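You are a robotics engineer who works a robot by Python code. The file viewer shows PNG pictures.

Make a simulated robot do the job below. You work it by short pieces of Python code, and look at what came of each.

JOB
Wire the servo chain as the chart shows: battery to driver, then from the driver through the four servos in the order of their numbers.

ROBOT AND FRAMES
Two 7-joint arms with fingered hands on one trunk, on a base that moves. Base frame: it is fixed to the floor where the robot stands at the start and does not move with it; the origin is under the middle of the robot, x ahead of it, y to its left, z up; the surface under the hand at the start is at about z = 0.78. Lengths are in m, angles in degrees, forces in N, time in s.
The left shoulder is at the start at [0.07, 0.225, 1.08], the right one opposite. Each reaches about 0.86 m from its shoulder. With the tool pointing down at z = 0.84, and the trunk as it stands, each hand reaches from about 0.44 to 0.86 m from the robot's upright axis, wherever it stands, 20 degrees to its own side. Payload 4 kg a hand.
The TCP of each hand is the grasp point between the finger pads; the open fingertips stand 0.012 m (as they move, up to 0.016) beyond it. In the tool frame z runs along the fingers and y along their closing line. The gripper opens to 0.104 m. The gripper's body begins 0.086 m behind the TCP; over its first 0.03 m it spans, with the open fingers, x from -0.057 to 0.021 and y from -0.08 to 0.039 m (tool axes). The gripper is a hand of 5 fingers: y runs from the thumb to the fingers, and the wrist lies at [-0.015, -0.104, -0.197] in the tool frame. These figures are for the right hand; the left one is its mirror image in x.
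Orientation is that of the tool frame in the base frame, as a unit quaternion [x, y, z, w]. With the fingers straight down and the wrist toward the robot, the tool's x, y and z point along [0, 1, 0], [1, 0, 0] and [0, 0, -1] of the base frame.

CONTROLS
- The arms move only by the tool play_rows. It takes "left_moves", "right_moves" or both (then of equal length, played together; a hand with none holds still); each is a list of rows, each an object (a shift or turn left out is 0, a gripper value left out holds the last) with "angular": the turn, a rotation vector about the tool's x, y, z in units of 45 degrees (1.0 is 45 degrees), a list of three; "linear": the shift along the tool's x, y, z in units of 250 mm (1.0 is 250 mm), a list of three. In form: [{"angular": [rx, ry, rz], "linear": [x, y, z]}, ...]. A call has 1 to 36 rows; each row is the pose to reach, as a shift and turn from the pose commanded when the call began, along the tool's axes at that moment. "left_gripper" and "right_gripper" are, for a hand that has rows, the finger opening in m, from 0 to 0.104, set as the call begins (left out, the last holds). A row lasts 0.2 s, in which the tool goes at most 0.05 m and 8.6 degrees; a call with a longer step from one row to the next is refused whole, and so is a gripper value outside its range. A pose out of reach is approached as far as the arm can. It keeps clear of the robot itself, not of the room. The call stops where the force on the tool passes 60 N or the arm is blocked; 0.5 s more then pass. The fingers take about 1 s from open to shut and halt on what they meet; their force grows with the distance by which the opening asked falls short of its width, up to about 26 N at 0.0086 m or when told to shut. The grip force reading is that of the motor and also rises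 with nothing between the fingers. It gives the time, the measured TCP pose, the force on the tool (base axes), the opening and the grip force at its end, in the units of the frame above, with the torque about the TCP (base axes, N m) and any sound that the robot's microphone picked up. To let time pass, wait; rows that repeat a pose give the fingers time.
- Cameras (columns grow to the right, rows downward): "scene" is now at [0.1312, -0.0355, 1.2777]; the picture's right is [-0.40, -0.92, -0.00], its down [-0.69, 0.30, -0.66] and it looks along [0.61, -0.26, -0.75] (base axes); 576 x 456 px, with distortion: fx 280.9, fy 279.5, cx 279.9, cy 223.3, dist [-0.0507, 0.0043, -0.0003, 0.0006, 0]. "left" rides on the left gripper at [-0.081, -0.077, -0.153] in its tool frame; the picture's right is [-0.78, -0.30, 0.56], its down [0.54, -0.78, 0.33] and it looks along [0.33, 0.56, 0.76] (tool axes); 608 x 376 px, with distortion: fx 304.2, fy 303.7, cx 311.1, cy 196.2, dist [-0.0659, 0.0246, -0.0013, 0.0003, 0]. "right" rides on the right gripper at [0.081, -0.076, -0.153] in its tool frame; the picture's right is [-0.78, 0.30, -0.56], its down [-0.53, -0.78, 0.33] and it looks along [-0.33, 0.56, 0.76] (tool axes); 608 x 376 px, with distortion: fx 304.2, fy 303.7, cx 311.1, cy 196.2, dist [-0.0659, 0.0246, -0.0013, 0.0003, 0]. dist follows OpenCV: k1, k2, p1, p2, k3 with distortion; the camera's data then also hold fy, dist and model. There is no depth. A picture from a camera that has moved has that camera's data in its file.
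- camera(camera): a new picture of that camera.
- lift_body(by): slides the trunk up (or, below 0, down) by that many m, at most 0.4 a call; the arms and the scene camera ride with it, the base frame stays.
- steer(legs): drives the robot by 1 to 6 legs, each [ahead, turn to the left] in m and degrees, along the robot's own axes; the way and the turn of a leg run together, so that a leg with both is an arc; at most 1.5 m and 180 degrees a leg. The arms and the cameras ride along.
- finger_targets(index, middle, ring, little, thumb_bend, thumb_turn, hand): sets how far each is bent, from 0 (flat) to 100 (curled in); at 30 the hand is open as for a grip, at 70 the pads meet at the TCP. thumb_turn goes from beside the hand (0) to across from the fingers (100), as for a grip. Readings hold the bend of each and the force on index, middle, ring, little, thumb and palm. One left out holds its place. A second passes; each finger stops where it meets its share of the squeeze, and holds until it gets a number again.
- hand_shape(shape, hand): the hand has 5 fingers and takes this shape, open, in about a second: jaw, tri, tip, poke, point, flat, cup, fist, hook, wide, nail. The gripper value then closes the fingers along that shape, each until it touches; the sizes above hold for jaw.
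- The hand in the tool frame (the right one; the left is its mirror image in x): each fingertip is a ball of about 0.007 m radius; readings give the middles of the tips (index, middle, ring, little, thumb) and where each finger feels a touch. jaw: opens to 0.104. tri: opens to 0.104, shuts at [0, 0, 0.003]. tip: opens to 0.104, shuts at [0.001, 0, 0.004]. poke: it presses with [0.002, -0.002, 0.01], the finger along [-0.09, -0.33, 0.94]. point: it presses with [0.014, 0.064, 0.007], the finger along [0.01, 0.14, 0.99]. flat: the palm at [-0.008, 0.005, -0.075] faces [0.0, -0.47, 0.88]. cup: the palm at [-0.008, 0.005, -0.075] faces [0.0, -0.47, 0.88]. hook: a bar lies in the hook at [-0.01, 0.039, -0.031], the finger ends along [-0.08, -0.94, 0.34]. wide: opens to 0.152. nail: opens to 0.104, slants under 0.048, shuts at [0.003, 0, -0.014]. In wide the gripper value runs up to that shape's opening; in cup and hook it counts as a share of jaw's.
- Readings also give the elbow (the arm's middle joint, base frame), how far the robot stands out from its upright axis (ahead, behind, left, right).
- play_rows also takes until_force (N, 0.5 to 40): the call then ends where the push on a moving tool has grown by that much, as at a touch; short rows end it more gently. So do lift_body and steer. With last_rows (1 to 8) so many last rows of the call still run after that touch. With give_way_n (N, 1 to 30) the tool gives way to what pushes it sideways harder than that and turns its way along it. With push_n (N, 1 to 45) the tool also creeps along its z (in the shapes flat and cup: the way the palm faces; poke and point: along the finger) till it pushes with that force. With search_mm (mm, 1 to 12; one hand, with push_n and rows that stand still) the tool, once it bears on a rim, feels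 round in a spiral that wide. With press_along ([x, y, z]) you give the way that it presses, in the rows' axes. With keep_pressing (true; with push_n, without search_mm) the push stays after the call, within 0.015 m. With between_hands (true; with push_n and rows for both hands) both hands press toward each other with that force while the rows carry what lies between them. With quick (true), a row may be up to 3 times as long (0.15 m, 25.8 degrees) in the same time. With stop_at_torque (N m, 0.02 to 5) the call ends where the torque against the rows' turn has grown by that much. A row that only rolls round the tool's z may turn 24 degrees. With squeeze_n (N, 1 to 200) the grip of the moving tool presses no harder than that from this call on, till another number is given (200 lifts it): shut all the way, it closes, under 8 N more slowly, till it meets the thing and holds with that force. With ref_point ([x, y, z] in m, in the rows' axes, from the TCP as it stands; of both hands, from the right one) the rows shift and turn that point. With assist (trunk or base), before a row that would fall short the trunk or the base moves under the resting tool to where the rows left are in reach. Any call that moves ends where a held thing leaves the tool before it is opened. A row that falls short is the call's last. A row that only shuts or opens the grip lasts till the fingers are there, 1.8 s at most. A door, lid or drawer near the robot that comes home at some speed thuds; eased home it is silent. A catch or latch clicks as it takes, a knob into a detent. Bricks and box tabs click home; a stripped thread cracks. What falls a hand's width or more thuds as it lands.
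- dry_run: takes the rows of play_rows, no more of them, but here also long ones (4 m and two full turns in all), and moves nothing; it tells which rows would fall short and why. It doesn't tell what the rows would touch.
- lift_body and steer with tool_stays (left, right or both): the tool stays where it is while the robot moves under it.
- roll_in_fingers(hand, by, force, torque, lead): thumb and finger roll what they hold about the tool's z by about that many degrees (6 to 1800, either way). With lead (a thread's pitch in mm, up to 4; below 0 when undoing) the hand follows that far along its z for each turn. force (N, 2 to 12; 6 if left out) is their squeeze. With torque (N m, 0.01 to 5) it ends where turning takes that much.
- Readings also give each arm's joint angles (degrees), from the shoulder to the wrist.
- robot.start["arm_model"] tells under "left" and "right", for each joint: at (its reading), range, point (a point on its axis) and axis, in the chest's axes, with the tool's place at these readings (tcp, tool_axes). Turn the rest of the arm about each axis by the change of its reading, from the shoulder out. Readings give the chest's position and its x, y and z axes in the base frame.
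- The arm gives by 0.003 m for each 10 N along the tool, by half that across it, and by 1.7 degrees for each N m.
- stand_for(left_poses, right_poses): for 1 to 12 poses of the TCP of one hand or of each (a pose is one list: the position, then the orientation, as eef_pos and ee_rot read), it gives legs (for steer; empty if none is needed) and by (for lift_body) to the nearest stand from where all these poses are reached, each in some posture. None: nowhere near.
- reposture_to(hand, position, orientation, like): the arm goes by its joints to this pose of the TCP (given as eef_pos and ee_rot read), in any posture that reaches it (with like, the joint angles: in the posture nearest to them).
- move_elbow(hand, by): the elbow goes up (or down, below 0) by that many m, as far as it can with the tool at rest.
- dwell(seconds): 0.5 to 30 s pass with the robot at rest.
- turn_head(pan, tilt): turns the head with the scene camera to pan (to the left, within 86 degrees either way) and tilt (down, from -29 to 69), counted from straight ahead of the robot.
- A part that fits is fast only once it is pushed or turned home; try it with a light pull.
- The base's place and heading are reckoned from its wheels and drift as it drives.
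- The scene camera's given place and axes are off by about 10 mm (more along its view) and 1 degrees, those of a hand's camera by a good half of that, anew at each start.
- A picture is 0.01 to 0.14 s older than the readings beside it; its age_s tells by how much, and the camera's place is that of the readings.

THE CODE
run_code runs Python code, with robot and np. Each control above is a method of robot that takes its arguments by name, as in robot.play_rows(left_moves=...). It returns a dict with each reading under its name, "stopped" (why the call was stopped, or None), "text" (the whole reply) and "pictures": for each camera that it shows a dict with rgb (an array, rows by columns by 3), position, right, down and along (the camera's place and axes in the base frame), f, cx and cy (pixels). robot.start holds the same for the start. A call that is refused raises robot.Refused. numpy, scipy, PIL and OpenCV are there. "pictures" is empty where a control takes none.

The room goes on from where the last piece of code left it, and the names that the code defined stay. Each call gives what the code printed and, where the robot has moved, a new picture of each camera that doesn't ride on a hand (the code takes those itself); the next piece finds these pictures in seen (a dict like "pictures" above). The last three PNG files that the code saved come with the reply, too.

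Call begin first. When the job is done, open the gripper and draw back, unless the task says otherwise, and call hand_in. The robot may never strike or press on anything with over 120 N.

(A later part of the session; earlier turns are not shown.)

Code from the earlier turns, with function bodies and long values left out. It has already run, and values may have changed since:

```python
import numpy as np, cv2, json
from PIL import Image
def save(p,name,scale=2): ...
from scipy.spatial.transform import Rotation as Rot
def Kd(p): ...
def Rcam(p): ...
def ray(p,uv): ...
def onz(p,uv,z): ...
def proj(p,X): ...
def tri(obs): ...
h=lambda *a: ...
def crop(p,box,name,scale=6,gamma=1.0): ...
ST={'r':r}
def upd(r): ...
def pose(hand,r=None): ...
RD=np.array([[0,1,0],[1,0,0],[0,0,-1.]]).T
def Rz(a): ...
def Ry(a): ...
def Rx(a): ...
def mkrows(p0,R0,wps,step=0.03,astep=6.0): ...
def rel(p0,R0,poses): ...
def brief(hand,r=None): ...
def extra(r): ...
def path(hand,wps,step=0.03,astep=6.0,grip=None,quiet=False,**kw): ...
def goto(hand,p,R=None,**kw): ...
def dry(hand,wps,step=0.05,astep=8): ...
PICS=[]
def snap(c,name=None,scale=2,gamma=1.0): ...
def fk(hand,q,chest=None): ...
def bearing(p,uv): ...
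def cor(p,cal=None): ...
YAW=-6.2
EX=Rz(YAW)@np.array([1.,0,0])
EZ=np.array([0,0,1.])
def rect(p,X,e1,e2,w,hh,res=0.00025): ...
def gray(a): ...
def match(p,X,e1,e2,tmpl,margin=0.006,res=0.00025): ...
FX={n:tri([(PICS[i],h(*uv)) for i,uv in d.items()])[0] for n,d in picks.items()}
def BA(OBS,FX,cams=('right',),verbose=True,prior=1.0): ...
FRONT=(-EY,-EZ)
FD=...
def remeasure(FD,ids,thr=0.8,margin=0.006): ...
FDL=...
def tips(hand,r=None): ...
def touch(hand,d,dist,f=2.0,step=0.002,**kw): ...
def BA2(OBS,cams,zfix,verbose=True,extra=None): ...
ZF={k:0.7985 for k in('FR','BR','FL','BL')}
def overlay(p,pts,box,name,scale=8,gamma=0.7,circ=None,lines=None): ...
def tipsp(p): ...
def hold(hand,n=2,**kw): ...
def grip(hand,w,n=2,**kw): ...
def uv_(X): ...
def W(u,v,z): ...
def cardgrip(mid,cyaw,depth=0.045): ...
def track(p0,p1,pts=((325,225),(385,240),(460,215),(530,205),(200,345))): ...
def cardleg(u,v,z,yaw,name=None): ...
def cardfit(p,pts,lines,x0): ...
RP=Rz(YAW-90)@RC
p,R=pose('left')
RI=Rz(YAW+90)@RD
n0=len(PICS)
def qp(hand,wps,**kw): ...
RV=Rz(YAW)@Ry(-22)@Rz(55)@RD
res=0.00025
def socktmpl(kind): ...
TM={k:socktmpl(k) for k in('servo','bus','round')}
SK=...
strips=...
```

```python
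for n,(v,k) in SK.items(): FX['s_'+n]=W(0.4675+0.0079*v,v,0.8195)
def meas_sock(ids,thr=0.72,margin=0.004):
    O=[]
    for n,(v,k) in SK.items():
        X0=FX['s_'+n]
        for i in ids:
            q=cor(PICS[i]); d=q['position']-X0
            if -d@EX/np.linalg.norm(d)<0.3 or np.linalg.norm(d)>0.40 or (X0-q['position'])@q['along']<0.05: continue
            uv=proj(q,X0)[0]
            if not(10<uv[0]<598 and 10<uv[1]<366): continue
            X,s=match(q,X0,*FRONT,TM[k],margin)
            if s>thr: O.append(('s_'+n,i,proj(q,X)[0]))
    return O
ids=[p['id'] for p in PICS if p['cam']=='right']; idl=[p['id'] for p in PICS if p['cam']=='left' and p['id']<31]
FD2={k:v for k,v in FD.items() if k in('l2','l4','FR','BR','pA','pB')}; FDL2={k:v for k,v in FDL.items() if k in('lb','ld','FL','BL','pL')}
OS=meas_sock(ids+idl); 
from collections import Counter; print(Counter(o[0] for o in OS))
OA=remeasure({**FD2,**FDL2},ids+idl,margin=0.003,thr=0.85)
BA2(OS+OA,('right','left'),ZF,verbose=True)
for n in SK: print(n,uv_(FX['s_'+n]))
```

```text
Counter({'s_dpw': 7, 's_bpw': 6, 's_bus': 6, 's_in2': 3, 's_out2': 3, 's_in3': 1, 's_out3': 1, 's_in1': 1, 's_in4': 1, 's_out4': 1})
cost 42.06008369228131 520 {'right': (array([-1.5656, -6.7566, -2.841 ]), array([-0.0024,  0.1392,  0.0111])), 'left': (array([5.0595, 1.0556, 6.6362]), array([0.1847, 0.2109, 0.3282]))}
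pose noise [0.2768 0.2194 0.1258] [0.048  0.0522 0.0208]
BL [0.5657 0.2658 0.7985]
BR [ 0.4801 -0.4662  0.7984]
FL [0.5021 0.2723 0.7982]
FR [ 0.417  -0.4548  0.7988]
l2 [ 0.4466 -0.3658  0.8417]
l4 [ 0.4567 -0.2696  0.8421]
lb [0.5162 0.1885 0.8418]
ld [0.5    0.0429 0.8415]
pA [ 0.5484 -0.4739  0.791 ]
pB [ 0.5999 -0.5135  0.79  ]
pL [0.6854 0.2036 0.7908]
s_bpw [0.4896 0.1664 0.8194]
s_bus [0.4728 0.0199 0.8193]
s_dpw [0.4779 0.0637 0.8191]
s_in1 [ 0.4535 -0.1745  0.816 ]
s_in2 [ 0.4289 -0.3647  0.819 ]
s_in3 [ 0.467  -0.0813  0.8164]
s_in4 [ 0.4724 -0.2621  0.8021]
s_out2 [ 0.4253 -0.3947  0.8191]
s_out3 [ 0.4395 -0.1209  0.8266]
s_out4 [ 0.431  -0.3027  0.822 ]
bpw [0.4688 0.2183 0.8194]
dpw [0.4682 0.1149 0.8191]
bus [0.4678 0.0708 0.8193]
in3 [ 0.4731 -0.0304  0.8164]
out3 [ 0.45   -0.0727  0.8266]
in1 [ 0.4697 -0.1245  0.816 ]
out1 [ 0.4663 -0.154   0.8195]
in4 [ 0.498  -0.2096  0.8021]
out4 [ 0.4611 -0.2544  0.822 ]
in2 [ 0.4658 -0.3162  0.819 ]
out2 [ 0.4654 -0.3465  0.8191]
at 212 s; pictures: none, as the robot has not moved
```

```python
YAW=-6.55
EX=Rz(YAW)@np.array([1.,0,0]);EY=Rz(YAW)@np.array([0,1.,0]); TOP=(-EY,-EX); FRONT=(-EY,-EZ); RI=Rz(YAW+90)@RD; RIL=Rz(YAW-90)@RD
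for n in('bpw','dpw','bus','in2','out2'): print(n,uv_(FX['s_'+n]))
UF=0.4675
SOCK={}
v0={'bpw':0.2212,'dpw':0.1178,'bus':0.0737,'in3':-0.028,'out3':-0.058,'in1':-0.1217,'out1':-0.1517,'in4':-0.2178,'out4':-0.2478,'in2':-0.3134,'out2':-0.3436}
for n,(v,k) in SK.items():
    X0=W(UF,v0[n],0.8193); L_=[]
    for i in ids:
        q=cor(PICS[i]); d=q['position']-X0
        if -d@EX/np.linalg.norm(d)<0.28 or np.linalg.norm(d)>0.33 or (X0-q['position'])@q['along']<0.05: continue
        uv=proj(q,X0)[0]
        if not(10<uv[0]<598 and 10<uv[1]<366): continue
        X,s=match(q,X0,*FRONT,TM[k],0.003)
        if s>0.5: L_.append((i,round(s,2),*(uv_(X)[1:]*1000).round(1)))
    A=np.array(L_); w=A[:,1]**4
    SOCK[n]=W(UF,np.average(A[:,2],weights=w)/1000,0.8193); print(n,uv_(SOCK[n]),[tuple(map(float,l)) for l in L_])
```

```text
bpw [0.4674 0.2211 0.8194]
dpw [0.4675 0.1177 0.8191]
bus [0.4674 0.0737 0.8193]
in2 [ 0.4677 -0.3133  0.819 ]
out2 [ 0.4675 -0.3436  0.8191]
bpw [0.4675 0.2211 0.8193] [(68.0, 0.75, 221.0, 820.2), (69.0, 0.79, 221.2, 817.7)]
dpw [0.4675 0.1183 0.8193] [(69.0, 0.98, 117.5, 817.9), (70.0, 0.97, 119.2, 818.7)]
bus [0.4675 0.0737 0.8193] [(63.0, 0.95, 72.5, 819.8), (69.0, 0.55, 74.1, 818.8), (70.0, 0.93, 74.9, 818.9)]
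in3 [ 0.4675 -0.0286  0.8193] [(62.0, 0.67, -28.4, 818.3), (69.0, 0.6, -30.6, 818.2), (70.0, 0.76, -28.9, 819.1), (71.0, 0.72, -27.5, 817.4)]
out3 [ 0.4675 -0.0576  0.8193] [(71.0, 0.73, -57.6, 817.5)]
in1 [ 0.4675 -0.1232  0.8193] [(61.0, 0.59, -122.9, 819.1), (71.0, 0.73, -122.8, 817.6), (72.0, 0.72, -123.7, 818.8)]
out1 [ 0.4675 -0.1536  0.8193] [(71.0, 0.56, -153.3, 817.6), (72.0, 0.73, -153.7, 818.8)]
in4 [ 0.4675 -0.2187  0.8193] [(5.0, 0.71, -217.2, 820.6), (6.0, 0.62, -217.3, 818.4), (60.0, 0.63, -218.5, 818.2), (62.0, 0.75, -220.1, 818.8), (72.0, 0.75, -218.8, 818.7), (73.0, 0.71, -219.0, 818.9)]
out4 [ 0.4675 -0.2484  0.8193] [(5.0, 0.66, -247.4, 820.6), (6.0, 0.74, -247.6, 818.4), (12.0, 0.57, -250.4, 820.4), (29.0, 0.67, -247.6, 818.2), (30.0, 0.63, -249.9, 819.3), (73.0, 0.71, -249.0, 818.9)]
in2 [ 0.4675 -0.3137  0.8193] [(5.0, 0.76, -312.4, 820.6), (6.0, 0.8, -313.3, 818.4), (12.0, 0.64, -314.8, 820.0), (14.0, 0.68, -314.5, 819.8), (29.0, 0.77, -313.1, 818.4), (30.0, 0.66, -315.2, 819.1), (61.0, 0.51, -314.9, 819.0), (73.0, 0.72, -314.0, 818.9)]
out2 [ 0.4675 -0.3438  0.8193] [(5.0, 0.74, -342.5, 820.5), (6.0, 0.79, -343.7, 818.4), (12.0, 0.61, -344.6, 819.8), (14.0, 0.71, -344.4, 820.0), (29.0, 0.75, -343.3, 818.4), (30.0, 0.67, -345.4, 819.1)]
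at 212 s; pictures: none, as the robot has not moved
```

```python
qp('right',[(W(0.38,-0.30,0.88),RV),(W(0.36,-0.15,0.90),RI)])
r=upd(robot.hand_shape(shape='nail',hand='right')); print(r['right_fingertips'],r['right_grip_width'])
ims=[]
for w in (0.045,0.03,0.022,0.014,0.008):
    r=hold('right',3,right_gripper=w); print(w,r['right_grip_width'],r['right_fingertips'],r['right_bend'])
    p=snap('right'); ims.append(p['rgb'][170:350,260:420])
Image.fromarray(np.hstack(ims)).resize((1600,360),Image.BICUBIC).save('a.png')
print(r['text'])
```

```text
[[-0.0003, 0.0542, 0.004], [-0.0088, -0.0037, -0.0471], [-0.0251, -0.0078, -0.0559], [-0.036, -0.0084, -0.062], [0.0003, -0.0596, 0.0029]] 0.1
>> right joints allow a turn about the tool's z of: [170.0, -210.0]
0.045 0.0449 [[0.0008, 0.0294, -0.0138], [-0.0088, -0.0037, -0.0471], [-0.0251, -0.0078, -0.0559], [-0.036, -0.0084, -0.062], [0.0007, -0.0298, -0.015]] [61.0, 93.0, 95.0, 96.0, 40.0, 100.0]
>> right joints allow a turn about the tool's z of: [170.0, -210.0]
0.03 0.0303 [[0.0023, 0.0218, -0.0136], [-0.0091, -0.0044, -0.047], [-0.0253, -0.0074, -0.0553], [-0.036, -0.0084, -0.062], [0.0023, -0.0228, -0.0152]] [70.0, 93.0, 95.0, 96.0, 50.0, 100.0]
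>> right joints allow a turn about the tool's z of: [170.0, -210.0]
0.022 0.0229 [[0.0026, 0.0183, -0.0142], [-0.0091, -0.0044, -0.047], [-0.0253, -0.0074, -0.0553], [-0.0372, -0.008, -0.0612], [0.0036, -0.0191, -0.015]] [72.0, 93.0, 95.0, 96.0, 50.0, 100.0]
>> right joints allow a turn about the tool's z of: [170.0, -210.0]
0.014 0.0135 [[0.003, 0.0139, -0.0143], [-0.0091, -0.0044, -0.047], [-0.0253, -0.0074, -0.0553], [-0.0372, -0.008, -0.0612], [0.0032, -0.0147, -0.0155]] [73.0, 93.0, 95.0, 96.0, 50.0, 100.0]
>> right joints allow a turn about the tool's z of: [170.0, -210.0]
0.008 0.0074 [[0.0043, 0.0112, -0.0138], [-0.0091, -0.0044, -0.047], [-0.0253, -0.0074, -0.0553], [-0.0366, -0.0082, -0.0608], [0.0033, -0.0117, -0.0149]] [74.0, 93.0, 95.0, 96.0, 50.0, 100.0]
time_s: 223.2
left_eef_pos: [0.451, 0.3301, 1.2008]
left_ee_rot: [0.866, 0.5, -0.001, 0.0]
left_ft_force: [-1.1, -0.8, -0.1]
left_mean force: [0.05, -0.29, 0.01]
left_torque: [0.0, 0.0, 0.0]
left_grip_width: 0.0989
left_grip_force: 0.0
left_shape: tip
left_bend: [30.0, 93.0, 95.0, 96.0, 34.0, 97.0]
left_finger forces: [0.0, 0.1, 0.0, 0.0, 0.0, 0.0]
left_fingertips: [[0.0001, 0.0577, 0.0024], [0.0093, -0.0034, -0.047], [0.0247, -0.0063, -0.0551], [0.0366, -0.0087, -0.0621], [0.0004, -0.0602, 0.0025]]
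left_joint angles: [72.0, 87.7, -68.7, 122.4, 87.9, -56.4, 5.5]
left_elbow: [0.1032, 0.5525, 1.3804]
right_eef_pos: [0.3406, -0.188, 0.8971]
right_ee_rot: [0.058, 0.998, 0.0, 0.002]
right_ft_force: [-0.5, 0.3, 0.0]
right_mean force: [-0.15, 0.26, -0.12]
right_torque: [0.0, 0.03, 0.02]
right_grip_width: 0.0074
right_grip_force: 0.0
right_shape: nail
right_bend: [74.0, 93.0, 95.0, 96.0, 50.0, 100.0]
right_finger forces: [0.0, 0.0, 0.0, 0.1, 0.0, 0.0]
right_fingertips: [[0.0043, 0.0112, -0.0138], [-0.0091, -0.0044, -0.047], [-0.0253, -0.0074, -0.0553], [-0.0366, -0.0082, -0.0608], [0.0033, -0.0117, -0.0149]]
right_joint angles: [24.3, 60.2, -66.2, 109.4, 78.8, -39.4, -51.5]
right_elbow: [0.1505, -0.5037, 1.222]
right joints allow a turn about the tool's z of: [170.0, -210.0]
trunk travel left (down, up): [-0.879, 0.061]
robot x, y, heading: [-0.0011, 0.0, 0.1]
stands out: [0.513, 0.27, 0.621, 0.578]
chest position: [-0.0011, 0.0002, 1.3834]
chest axes: [[1.0, 0.0, -0.0001], [0.0, 1.0, 0.0], [0.0001, 0.0, 1.0]]
head pan, tilt: [-9.9, 58.0]
at 223 s; pictures: scene, a.png
```

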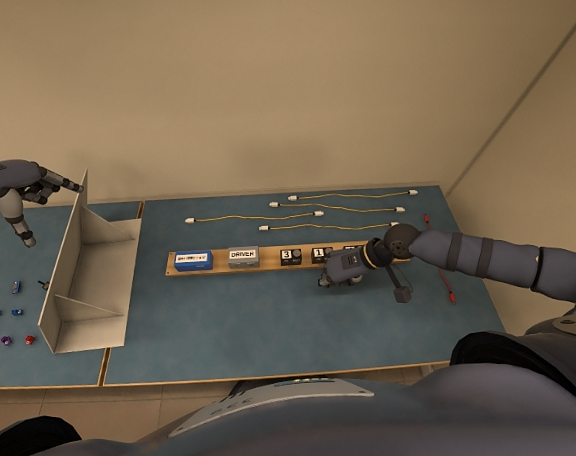

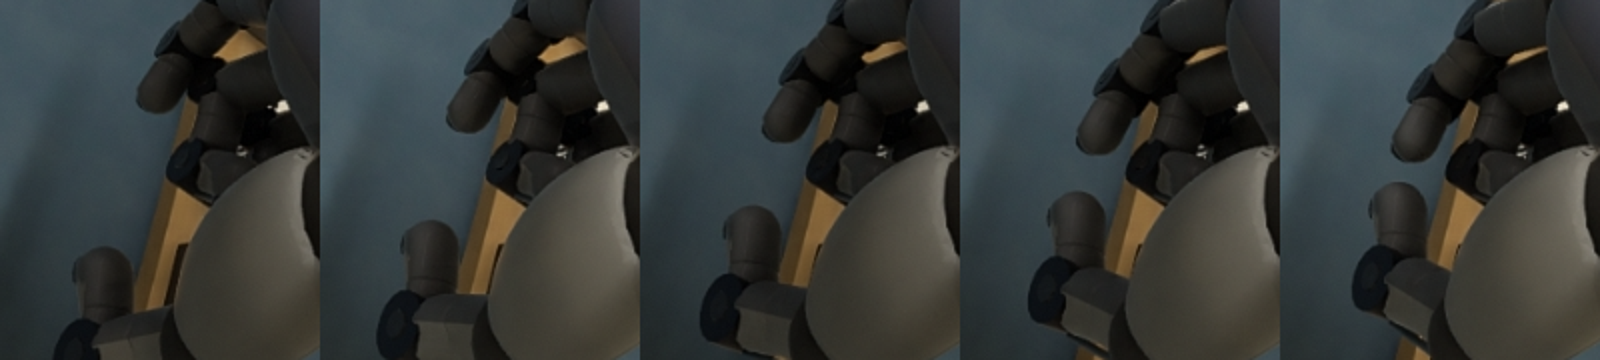

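```python
r=upd(robot.hand_shape(shape='tip',hand='right')); hold('right',2,right_gripper=0.03)
q=cor(PICS[14]); a=onz(q,h(362,711),0.788); b=onz(q,h(388,698),0.788); c=onz(q,h(451,678),0.788); print('near',uv_(a),uv_(b),uv_(c))
q=cor(PICS[13]); a=onz(q,h(605,484),0.788); b=onz(q,h(595,494),0.788); c=onz(q,h(563,528),0.788); print('far',uv_(a),uv_(b),uv_(c))
TILT=20
def Rgrasp(dirdeg,tilt=None,hand='right'):
    # tongue points along dirdeg (base frame); fingers lean toward the tongue
    tilt=TILT if tilt is None else tilt
    return Rz(dirdeg)@Ry(-tilt)@Rz(90 if hand=='right' else -90)@RD
print(Rgrasp(0))
dry('right',[(W(0.36,-0.35,0.90),Rgrasp(-60)),(W(0.34,-0.49,0.88),Rgrasp(-150)),(W(0.34,-0.49,0.80),Rgrasp(-180))])
dry('right',[(W(0.45,-0.45,0.90),Rgrasp(-6)),(W(0.61,-0.52,0.80),Rgrasp(-6))])
dry('right',[(W(0.42,0.0,0.88),Rgrasp(YAW)),(W(0.45,0.22,0.822),None)])
```

```text
>> right joints allow a turn about the tool's z of: [170.0, -210.0]
near [ 0.3179 -0.5072  0.788 ] [ 0.3265 -0.5068  0.788 ] [ 0.3483 -0.5093  0.788 ]
far [ 0.6325 -0.5268  0.788 ] [ 0.625  -0.5259  0.788 ] [ 0.6019 -0.5237  0.788 ]
[[-0.9397  0.      0.342 ]
 [ 0.      1.      0.    ]
 [-0.342   0.     -0.9397]]
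every row is in reach
right fingertips at the last pose, as now bent (base frame): [[0.28, -0.548, 0.797], [0.29, -0.522, 0.848], [0.277, -0.518, 0.861], [0.269, -0.517, 0.872], [0.28, -0.503, 0.798]]
right hand would fall short: row 10, 11, 12 (row 10: the arm is stretched; short by 0.014 m and 0.0 degrees; the last pose is in reach with the trunk moved by -0.25 m; with assist the robot looks for a place from which the rows are in reach)
right fingertips at the last pose, as now bent (base frame): [[0.55, -0.565, 0.797], [0.537, -0.59, 0.848], [0.55, -0.594, 0.861], [0.558, -0.596, 0.871], [0.545, -0.61, 0.798]]
every row is in reach
right fingertips at the last pose, as now bent (base frame): [[0.477, 0.189, 0.818], [0.464, 0.164, 0.868], [0.477, 0.16, 0.882], [0.485, 0.158, 0.892], [0.471, 0.144, 0.819]]
at 226 s; pictures: scene
```

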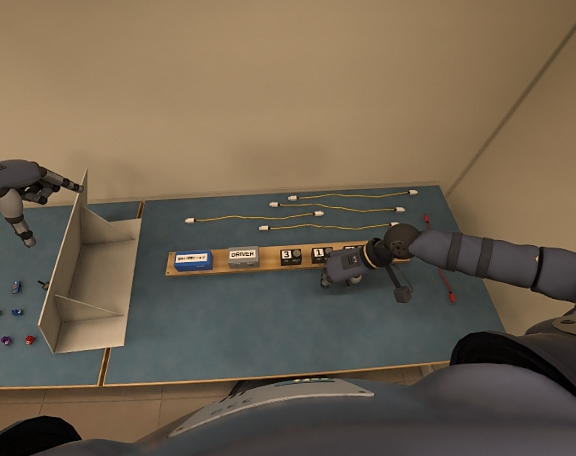

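```python
def nudge(hand,d=(0,0,0),dR=None,step=0.004,astep=2.0,about=None,**kw):
    p,R=pose(hand); d=np.array(d,float)
    R2=R if dR is None else dR@R
    if about is not None and dR is not None: d=d+(np.array(about)+dR@(p-np.array(about))-p)
    return qp(hand,[(p+d,R2)],step=step,astep=astep,**kw)
qp('right',[(W(0.36,-0.35,0.90),Rgrasp(-60)),(W(0.338,-0.49,0.88),Rgrasp(-150)),(W(0.338,-0.508,0.83),Rgrasp(-193))])
hold('right',2); brief('right'); print(ST['r']['stands out'])
p=snap('right','a.png')
def topview(p,X,name,z=None,size=0.06,dirdeg=None,gamma=0.8,res=0.0001):
    X=np.array(X,float); 
    if z is not None: X[2]=z
    a=YAW if dirdeg is None else dirdeg
    ex=Rz(a)@np.array([1.,0,0]); ey=Rz(a)@np.array([0,1.,0])
    im=rect(cor(p),X,-ey,-ex,size,size,res); im=(255*(im/255.)**gamma).astype(np.uint8).copy()
    n=im.shape[0]
    for k in range(-int(size/0.02),int(size/0.02)+1):
        c=int(n/2+k*0.01/res); col=(255,255,0) if k==0 else (0,255,255)
        for t in range(0,n,10): im[t:t+2,min(c,n-1)]=col; im[min(c,n-1),t:t+2]=col
    if name: Image.fromarray(im).save(name)
    return im
topview(p,W(0.3374,-0.508,0.788),'b.png',dirdeg=-193);
```

```text
>> right joints allow a turn about the tool's z of: [80.0, -180.0]
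right t 233.7 pos [0.2783, -0.5433, 0.8301] rot [0.978, -0.114, -0.174, -0.022] F [0.9, 0.6, 0.3] T [-0.05, 0.02, -0.02] w 0.0302 gf 0.1 ff [0.0, 0.0, 0.0, 0.0, 0.1, 0.1] q [-5.7, 27.9, 8.3, 80.4, -8.0, -98.7, 85.0] elb [0.0598, -0.3832, 1.0939] chest 1.3836 stopped None
[0.513, 0.27, 0.621, 0.595]
at 234 s; pictures: scene, a.png, b.png
```

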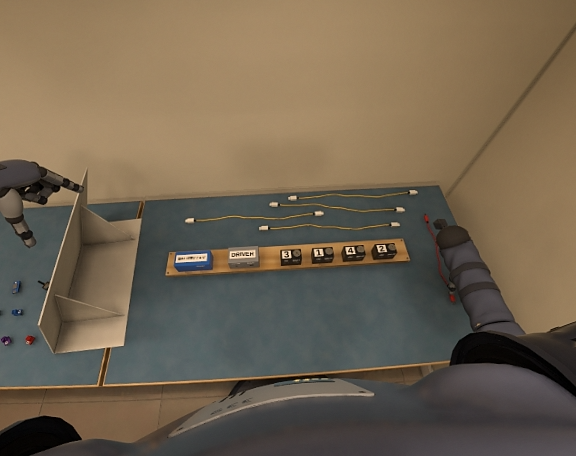

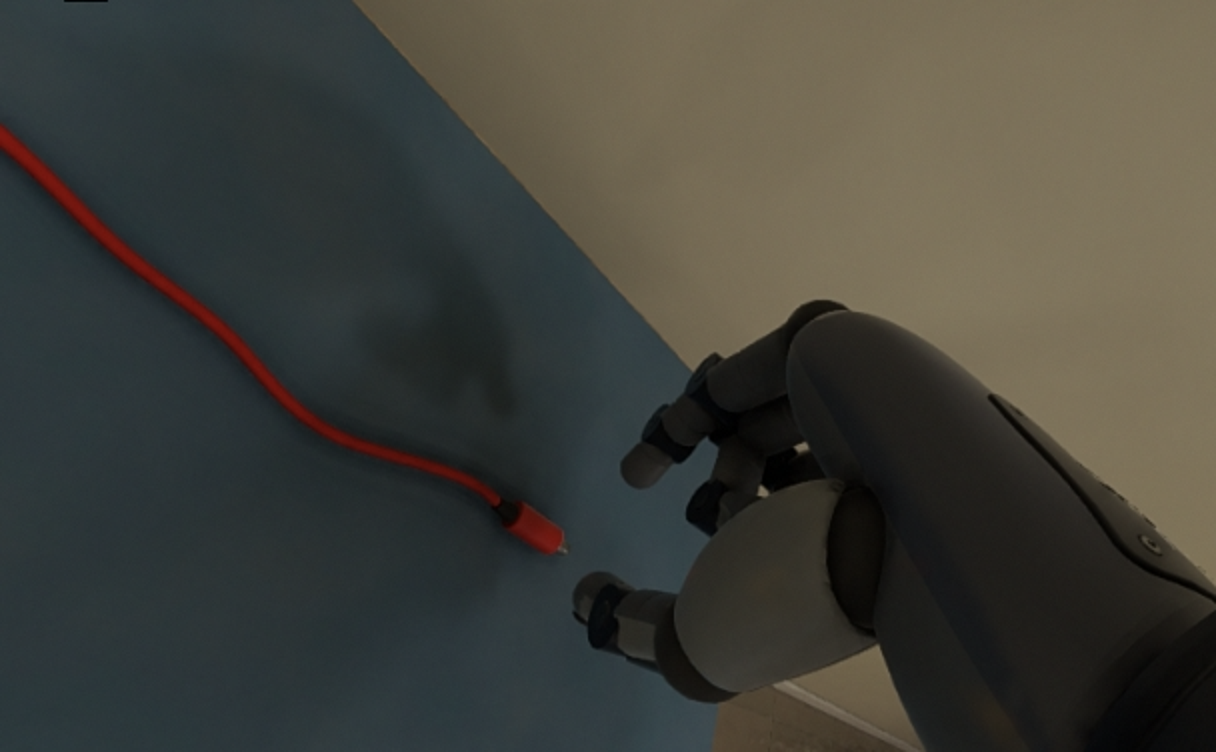

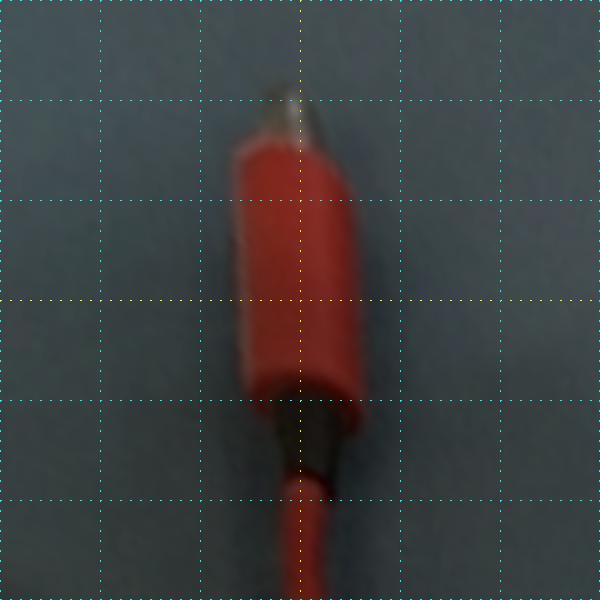

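```python
PIN=np.array([0.0003,-0.0005,0.0035])
def settle(hand,p,R,tol=0.0007,it=2):
    for k in range(it):
        hold_q(hand); p0,R0=pose(hand); e=p-p0; a=np.degrees(np.linalg.norm(Rot.from_matrix(R0.T@R).as_rotvec()))
        if np.linalg.norm(e)<tol and a<0.5: break
        qp(hand,[(p,R)],step=0.003)
def hold_q(hand,n=1,**kw): return upd(robot.play_rows(**{hand+'_moves':[{'linear':[0,0,0],'angular':[0,0,0]}]*n},**kw))
def pick(X,dirdeg,hand='right',w=0.024,sq=18,tilt=None,zc=0.7895):
    R=Rgrasp(dirdeg,tilt,hand); X=np.array(X,float); X[2]=zc
    P=X-R@PIN
    qp(hand,[(P+[0,0,0.014],R)],step=0.01,grip=w); settle(hand,P+[0,0,0.014],R)
    r=nudge(hand,[0,0,-0.018],step=0.0015,until_force=1.5)
    print('touch at',tips(hand)[[0,4]],r[hand+'_finger forces'])
    return r
pick(W(0.3374,-0.508,0.788),-190.5)
p=snap('right'); crop(p,(230,190,390,330),'a.png',6,0.7)
```

```text
>> right joints allow a turn about the tool's z of: [60.0, -160.0] | stopped in row 11 (right hand): the force on the tool changed by as much as was asked; the commanded pose now lies on the row's line, as far along as the tool got
right t 238.6 pos [0.2798, -0.5443, 0.793] rot [0.98, -0.089, -0.176, -0.017] F [0.3, -0.1, 0.6] T [-0.01, 0.0, -0.01] w 0.0212 gf 0.0 ff [0.6, 0.0, 0.0, 0.1, 0.1, 0.0] q [-3.8, 26.7, 5.9, 72.5, -9.6, -91.2, 85.5] elb [0.0711, -0.3735, 1.0906] chest 1.3836 stopped stopped in row 11 (right hand): the force on the tool changed by as much as was asked; the commanded pose now lies on the row's line, as far along as the tool got

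touch at [[ 0.2756 -0.5624  0.7888]
 [ 0.2826 -0.5245  0.7895]] [0.6, 0.0, 0.0, 0.1, 0.1, 0.0]
at 239 s; pictures: scene, a.png
```

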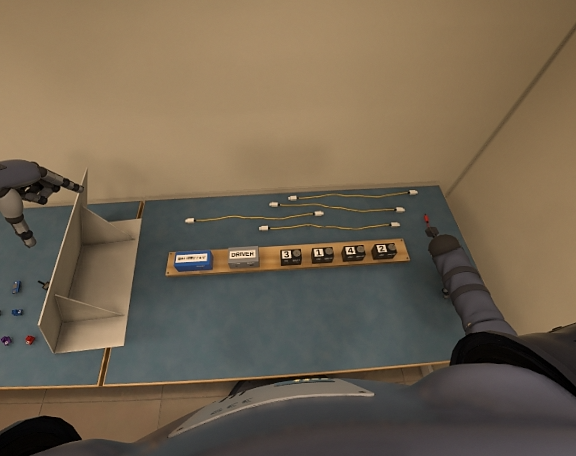

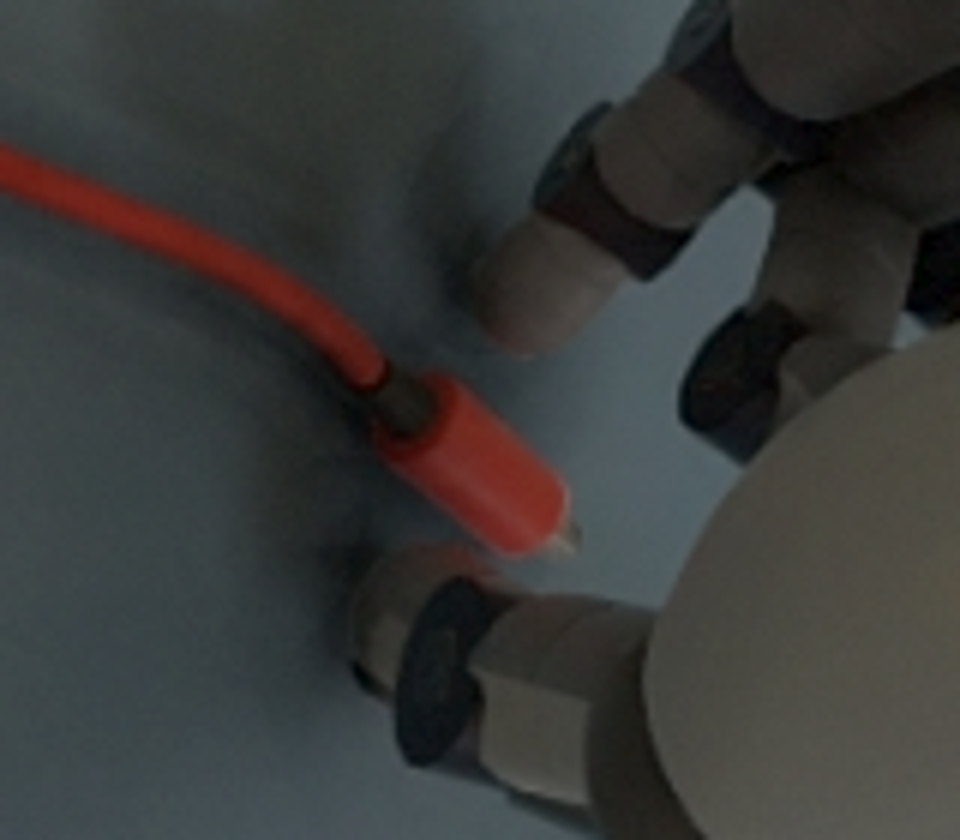

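```python
grip('right',0.0,n=4,squeeze_n=14); print(ST['r']['right_fingertips'][0],ST['r']['right_fingertips'][4])
p=snap('right'); crop(p,(230,190,390,330),'a.png',6,0.7)
nudge('right',[0,0,0.03],step=0.005); hold_q('right',2); brief('right'); print(ST['r']['right_fingertips'][0],ST['r']['right_fingertips'][4])
p=snap('right'); crop(p,(230,190,390,330),'b.png',6,0.7)
```

```text
>> right joints allow a turn about the tool's z of: [60.0, -160.0]
right t 240.5 pos [0.28, -0.5442, 0.794] rot [0.98, -0.089, -0.176, -0.017] F [-0.8, -1.5, 2.0] T [0.01, 0.03, 0.01] w 0.0014 gf 13.9 ff [14.1, 0.0, 0.1, 0.0, 11.5, 0.0] q [-3.8, 26.7, 5.9, 72.7, -9.7, -91.3, 85.5] elb [0.0711, -0.3735, 1.0906] chest 1.3836 stopped None
[0.0013, 0.0094, 0.0052] [0.0001, -0.0091, 0.0029]
>> right joints allow a turn about the tool's z of: [70.0, -170.0] | stopped in row 5 (right hand): the held thing left the tool; the commanded pose is now the measured one
right t 241.8 pos [0.279, -0.5433, 0.8061] rot [0.98, -0.089, -0.176, -0.017] F [-0.1, 0.5, -0.6] T [0.0, 0.01, -0.04] w 0.0 gf 13.8 ff [0.1, 0.0, 0.0, 0.0, 0.1, 0.0] q [-4.9, 27.1, 6.7, 76.0, -9.3, -93.5, 84.6] elb [0.0615, -0.3786, 1.0887] chest 1.3836 stopped stopped in row 5 (right hand): the held thing left the tool; the commanded pose is now the measured one

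right t 242.3 pos [0.2791, -0.5432, 0.8063] rot [0.98, -0.089, -0.176, -0.017] F [0.4, -0.6, -0.3] T [0.01, -0.01, 0.0] w 0.0001 gf 13.8 ff [0.1, 0.1, 0.0, 0.0, 0.0, 0.0] q [-4.9, 27.1, 6.7, 76.0, -9.3, -93.5, 84.6] elb [0.0615, -0.3786, 1.0887] chest 1.3836 stopped None
[0.0042, -0.0021, 0.0011] [-0.0069, 0.0008, -0.0007]
at 242 s; pictures: scene, a.png, b.png
```

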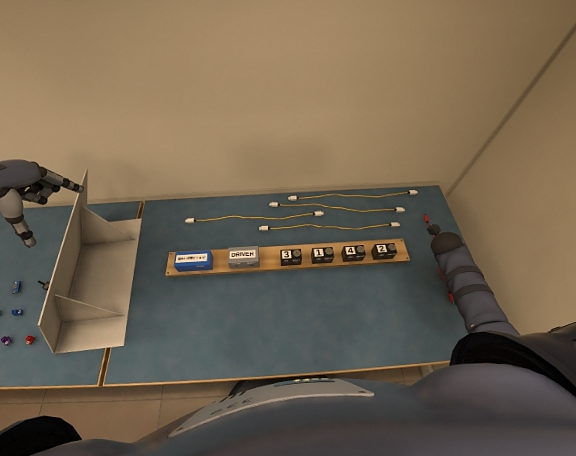

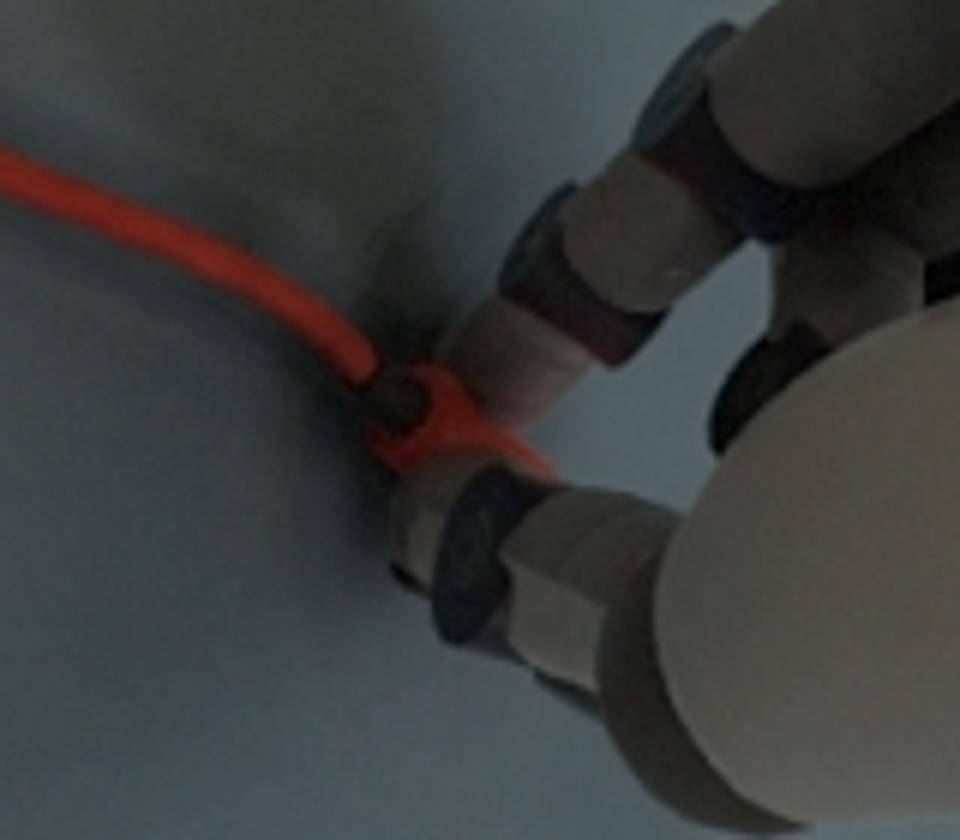

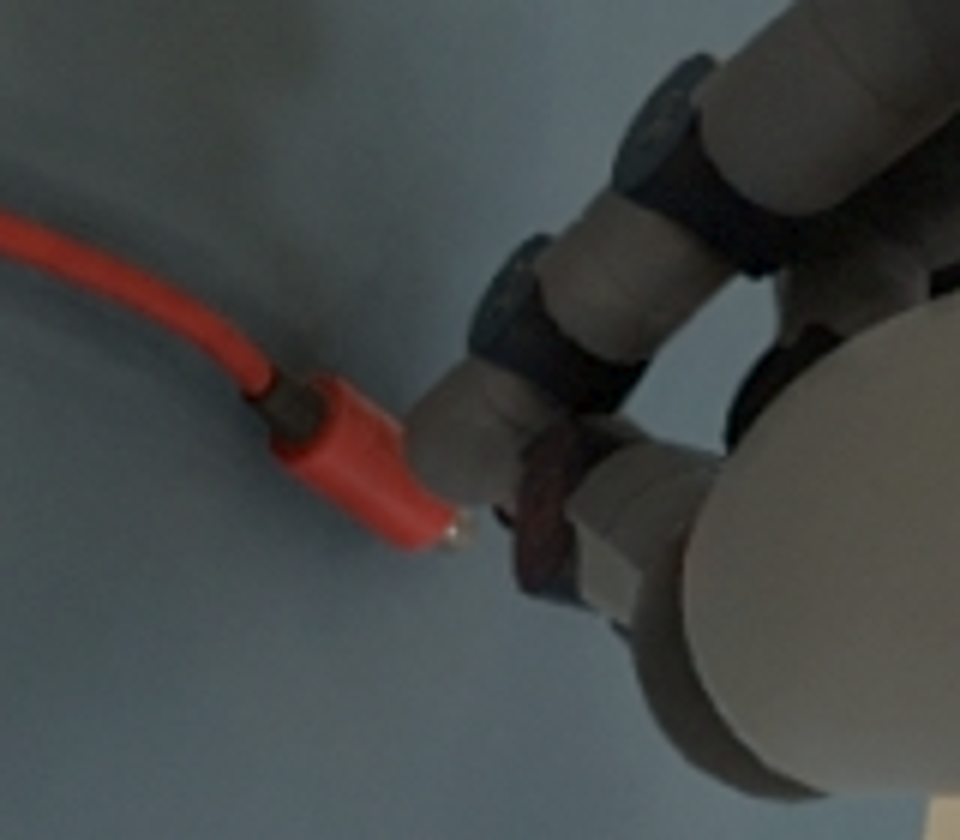

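```python
hold_q('right',2,right_gripper=0.03)
qp('right',[(W(0.338,-0.50,0.90),None),(W(0.36,-0.35,0.95),Rgrasp(-60,0)),(W(0.40,-0.08,1.0),RI),(W(0.40,-0.03,1.0),Rx(55)@RI)])
r=upd(robot.hand_shape(shape='nail',hand='right')); hold_q('right',3,right_gripper=0.012)
hold_q('left',2,left_gripper=0.03)
qp('left',[([0.45,0.25,1.2],RIL),(W(0.47,0.06,1.04),RIL)])
brief('right');brief('left')
p=snap('left','a.png',gamma=0.6)
```

```text
right t 264.4 pos [0.3946, -0.0758, 1.0001] rot [0.052, 0.885, 0.462, -0.023] F [0.0, 0.1, 0.2] T [0.03, 0.02, 0.02] w 0.012 gf 0.0 ff [0.1, 0.0, 0.0, 0.0, 0.0, 0.0] q [2.7, 28.0, -19.6, 87.7, 122.8, -70.2, -94.6] elb [0.1026, -0.372, 1.0892] chest 1.3845 stopped None
left t 264.4 pos [0.4745, 0.0047, 1.0393] rot [0.998, -0.055, 0.0, -0.002] F [0.2, -0.2, 0.4] T [0.02, -0.03, 0.02] w 0.0289 gf 0.1 ff [0.1, 0.1, 0.0, 0.0, 0.1, 0.0] q [64.1, 29.7, -80.4, 92.9, 91.1, -58.1, -41.9] elb [0.3392, 0.3715, 1.2546] chest 1.3845 stopped None
at 264 s; pictures: scene, a.png
```

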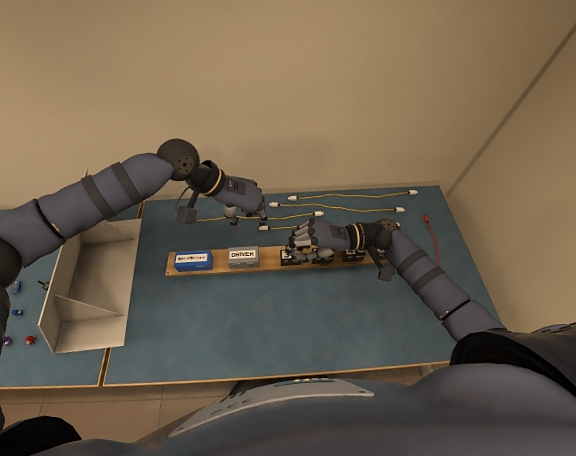

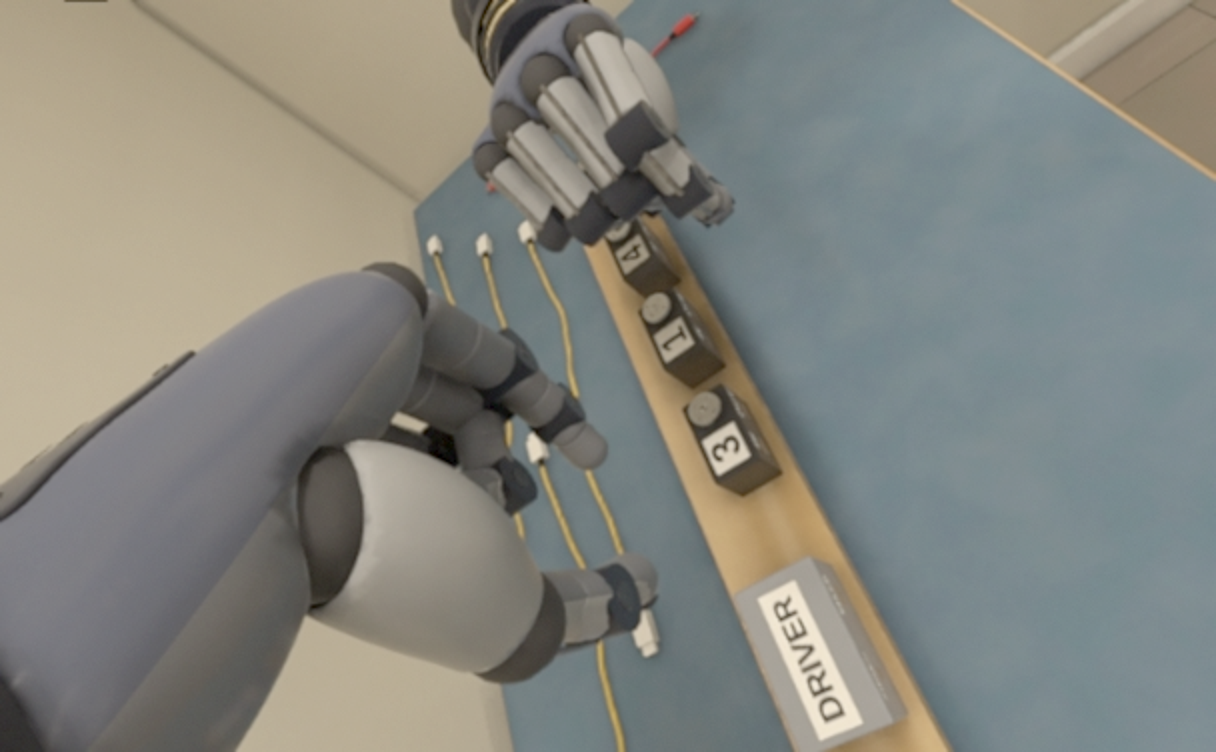

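```python
def gridview(p,X,e1,e2,w,hh,name,res=0.0001,gamma=0.6,g=0.01):
    im=rect(cor(p),X,e1,e2,w,hh,res); im=(255*(im/255.)**gamma).astype(np.uint8).copy(); ny,nx=im.shape[:2]
    for k in range(-30,31):
        col=(255,255,0) if k==0 else (0,255,255)
        c=int(nx/2+k*g/res)
        if 0<=c<nx: im[::6,c]=col
        c=int(ny/2+k*g/res)
        if 0<=c<ny: im[c,::6]=col
    if name: Image.fromarray(im).save(name)
    return im
P,R=pose('right'); print(R.T@(cor(p)['position']-P))
gridview(p,P+R@np.array([0,0.012,-0.03]),R[:,0],R[:,2],0.12,0.09,'a.png')
qp('left',[(W(0.47,0.12,1.08),RIL)])
qp('right',[(W(0.42,-0.10,1.0),RI),(W(0.45,-0.08,1.03),Rz(YAW)@RD)])
qp('left',[(W(0.53,0.0,1.06),Rx(-45)@RIL)])
p=snap('left','c.png',gamma=0.7); P,R=pose('right'); print(R.T@(cor(p)['position']-P))
gridview(p,P+R@np.array([0.003,0,-0.03]),R[:,1],R[:,2],0.12,0.09,'b.png');
```

```text
[0.0217 0.2457 0.0299]
[ 0.2336 -0.0087 -0.0753]
at 273 s; pictures: scene, a.png, c.png, b.png
```

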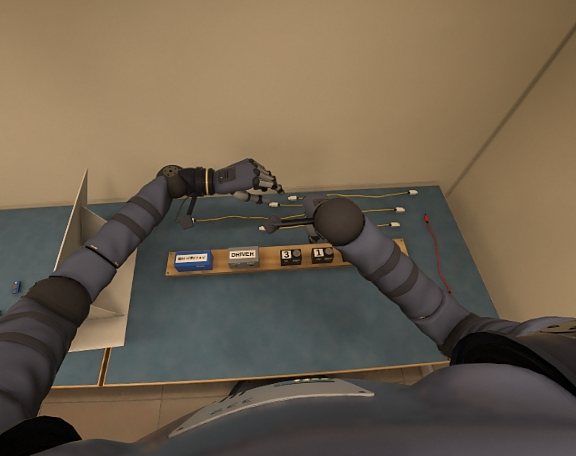

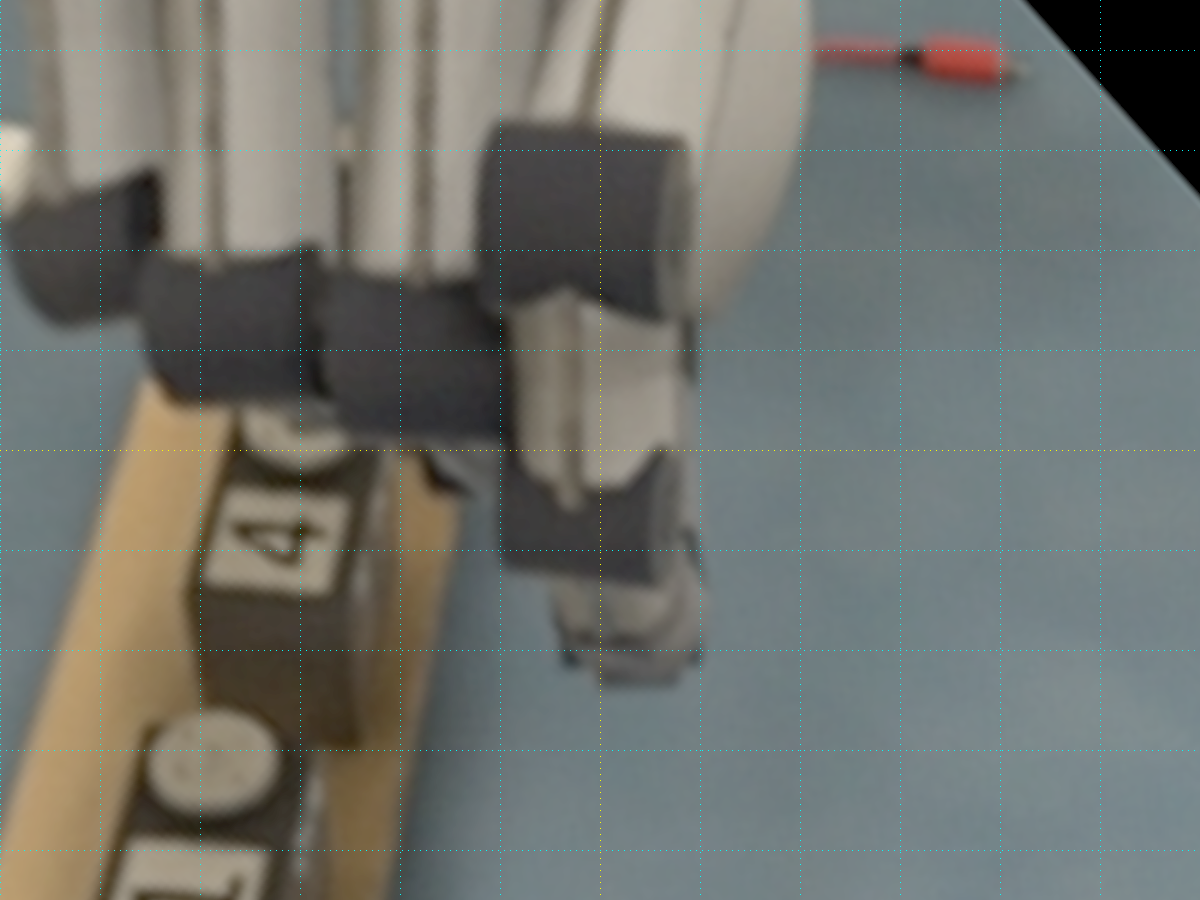

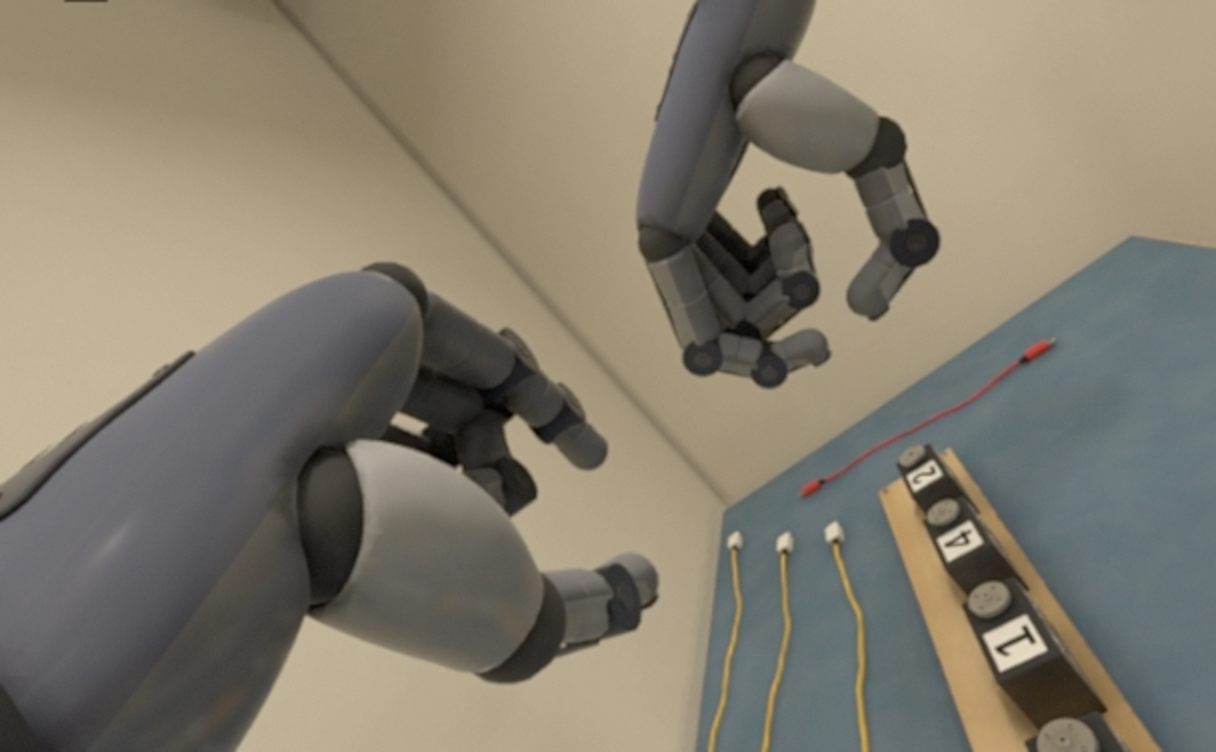

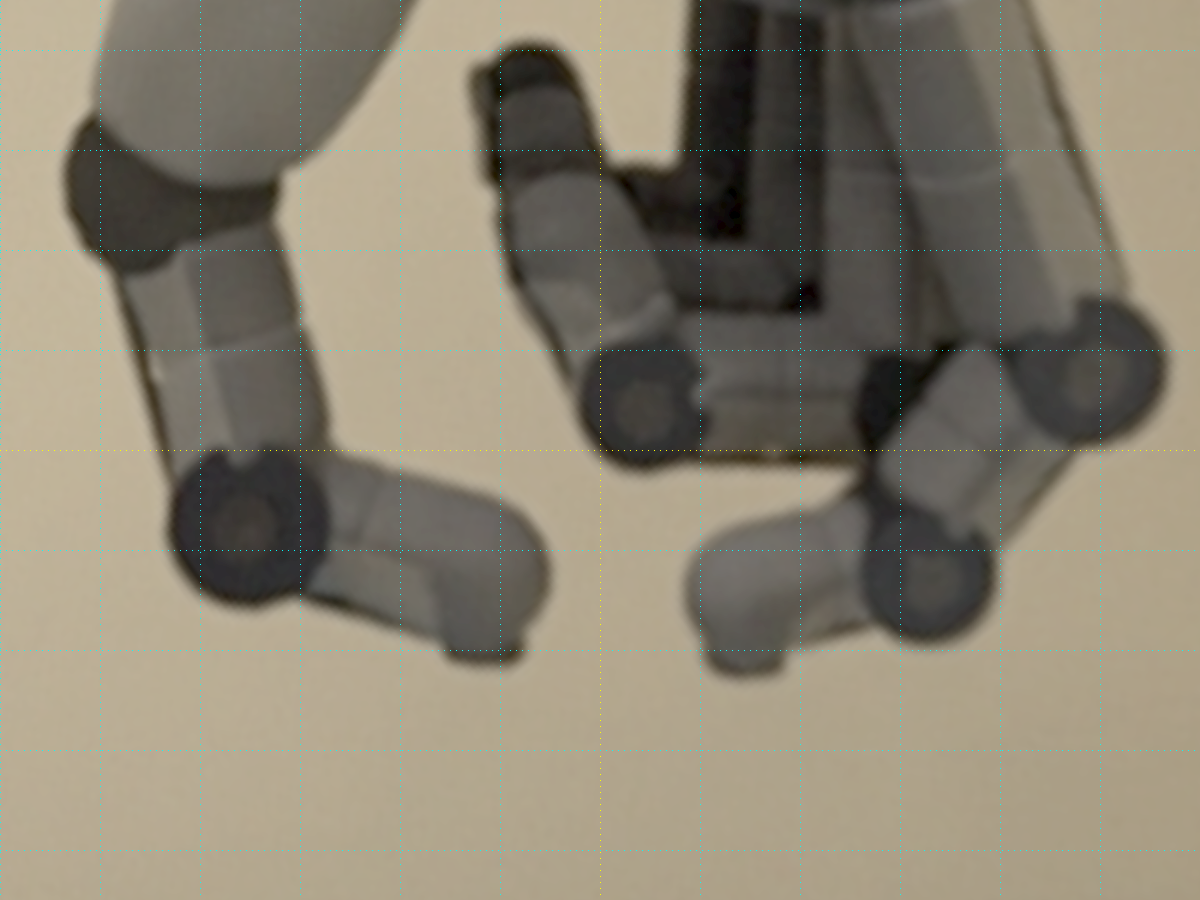

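```python
r=upd(robot.hand_shape(shape='tip',hand='right')); hold_q('right',3,right_gripper=0.012)
p=snap('left'); P,R=pose('right'); print(ST['r']['right_fingertips'])
gridview(p,P+R@np.array([0.0,0,-0.02]),R[:,1],R[:,2],0.12,0.09,'a.png');
r=upd(robot.hand_shape(shape='tri',hand='right')); hold_q('right',3,right_gripper=0.012)
p=snap('left'); P,R=pose('right'); print(ST['r']['right_fingertips'])
gridview(p,P+R@np.array([0.0,0,-0.02]),R[:,1],R[:,2],0.12,0.09,'b.png');
r=upd(robot.hand_shape(shape='tip',hand='right')); hold_q('right',3,right_gripper=0.03)
```

```text
[[0.0011, 0.0131, 0.004], [-0.0082, -0.0036, -0.0473], [-0.025, -0.0069, -0.0563], [-0.0367, -0.008, -0.0621], [-0.0001, -0.0141, 0.003]]
[[0.0092, 0.0129, 0.0037], [-0.0093, 0.0135, 0.0037], [-0.025, -0.0069, -0.0563], [-0.0351, -0.0084, -0.0632], [-0.0011, -0.0134, 0.0027]]
at 282 s; pictures: scene, a.png, b.png
```

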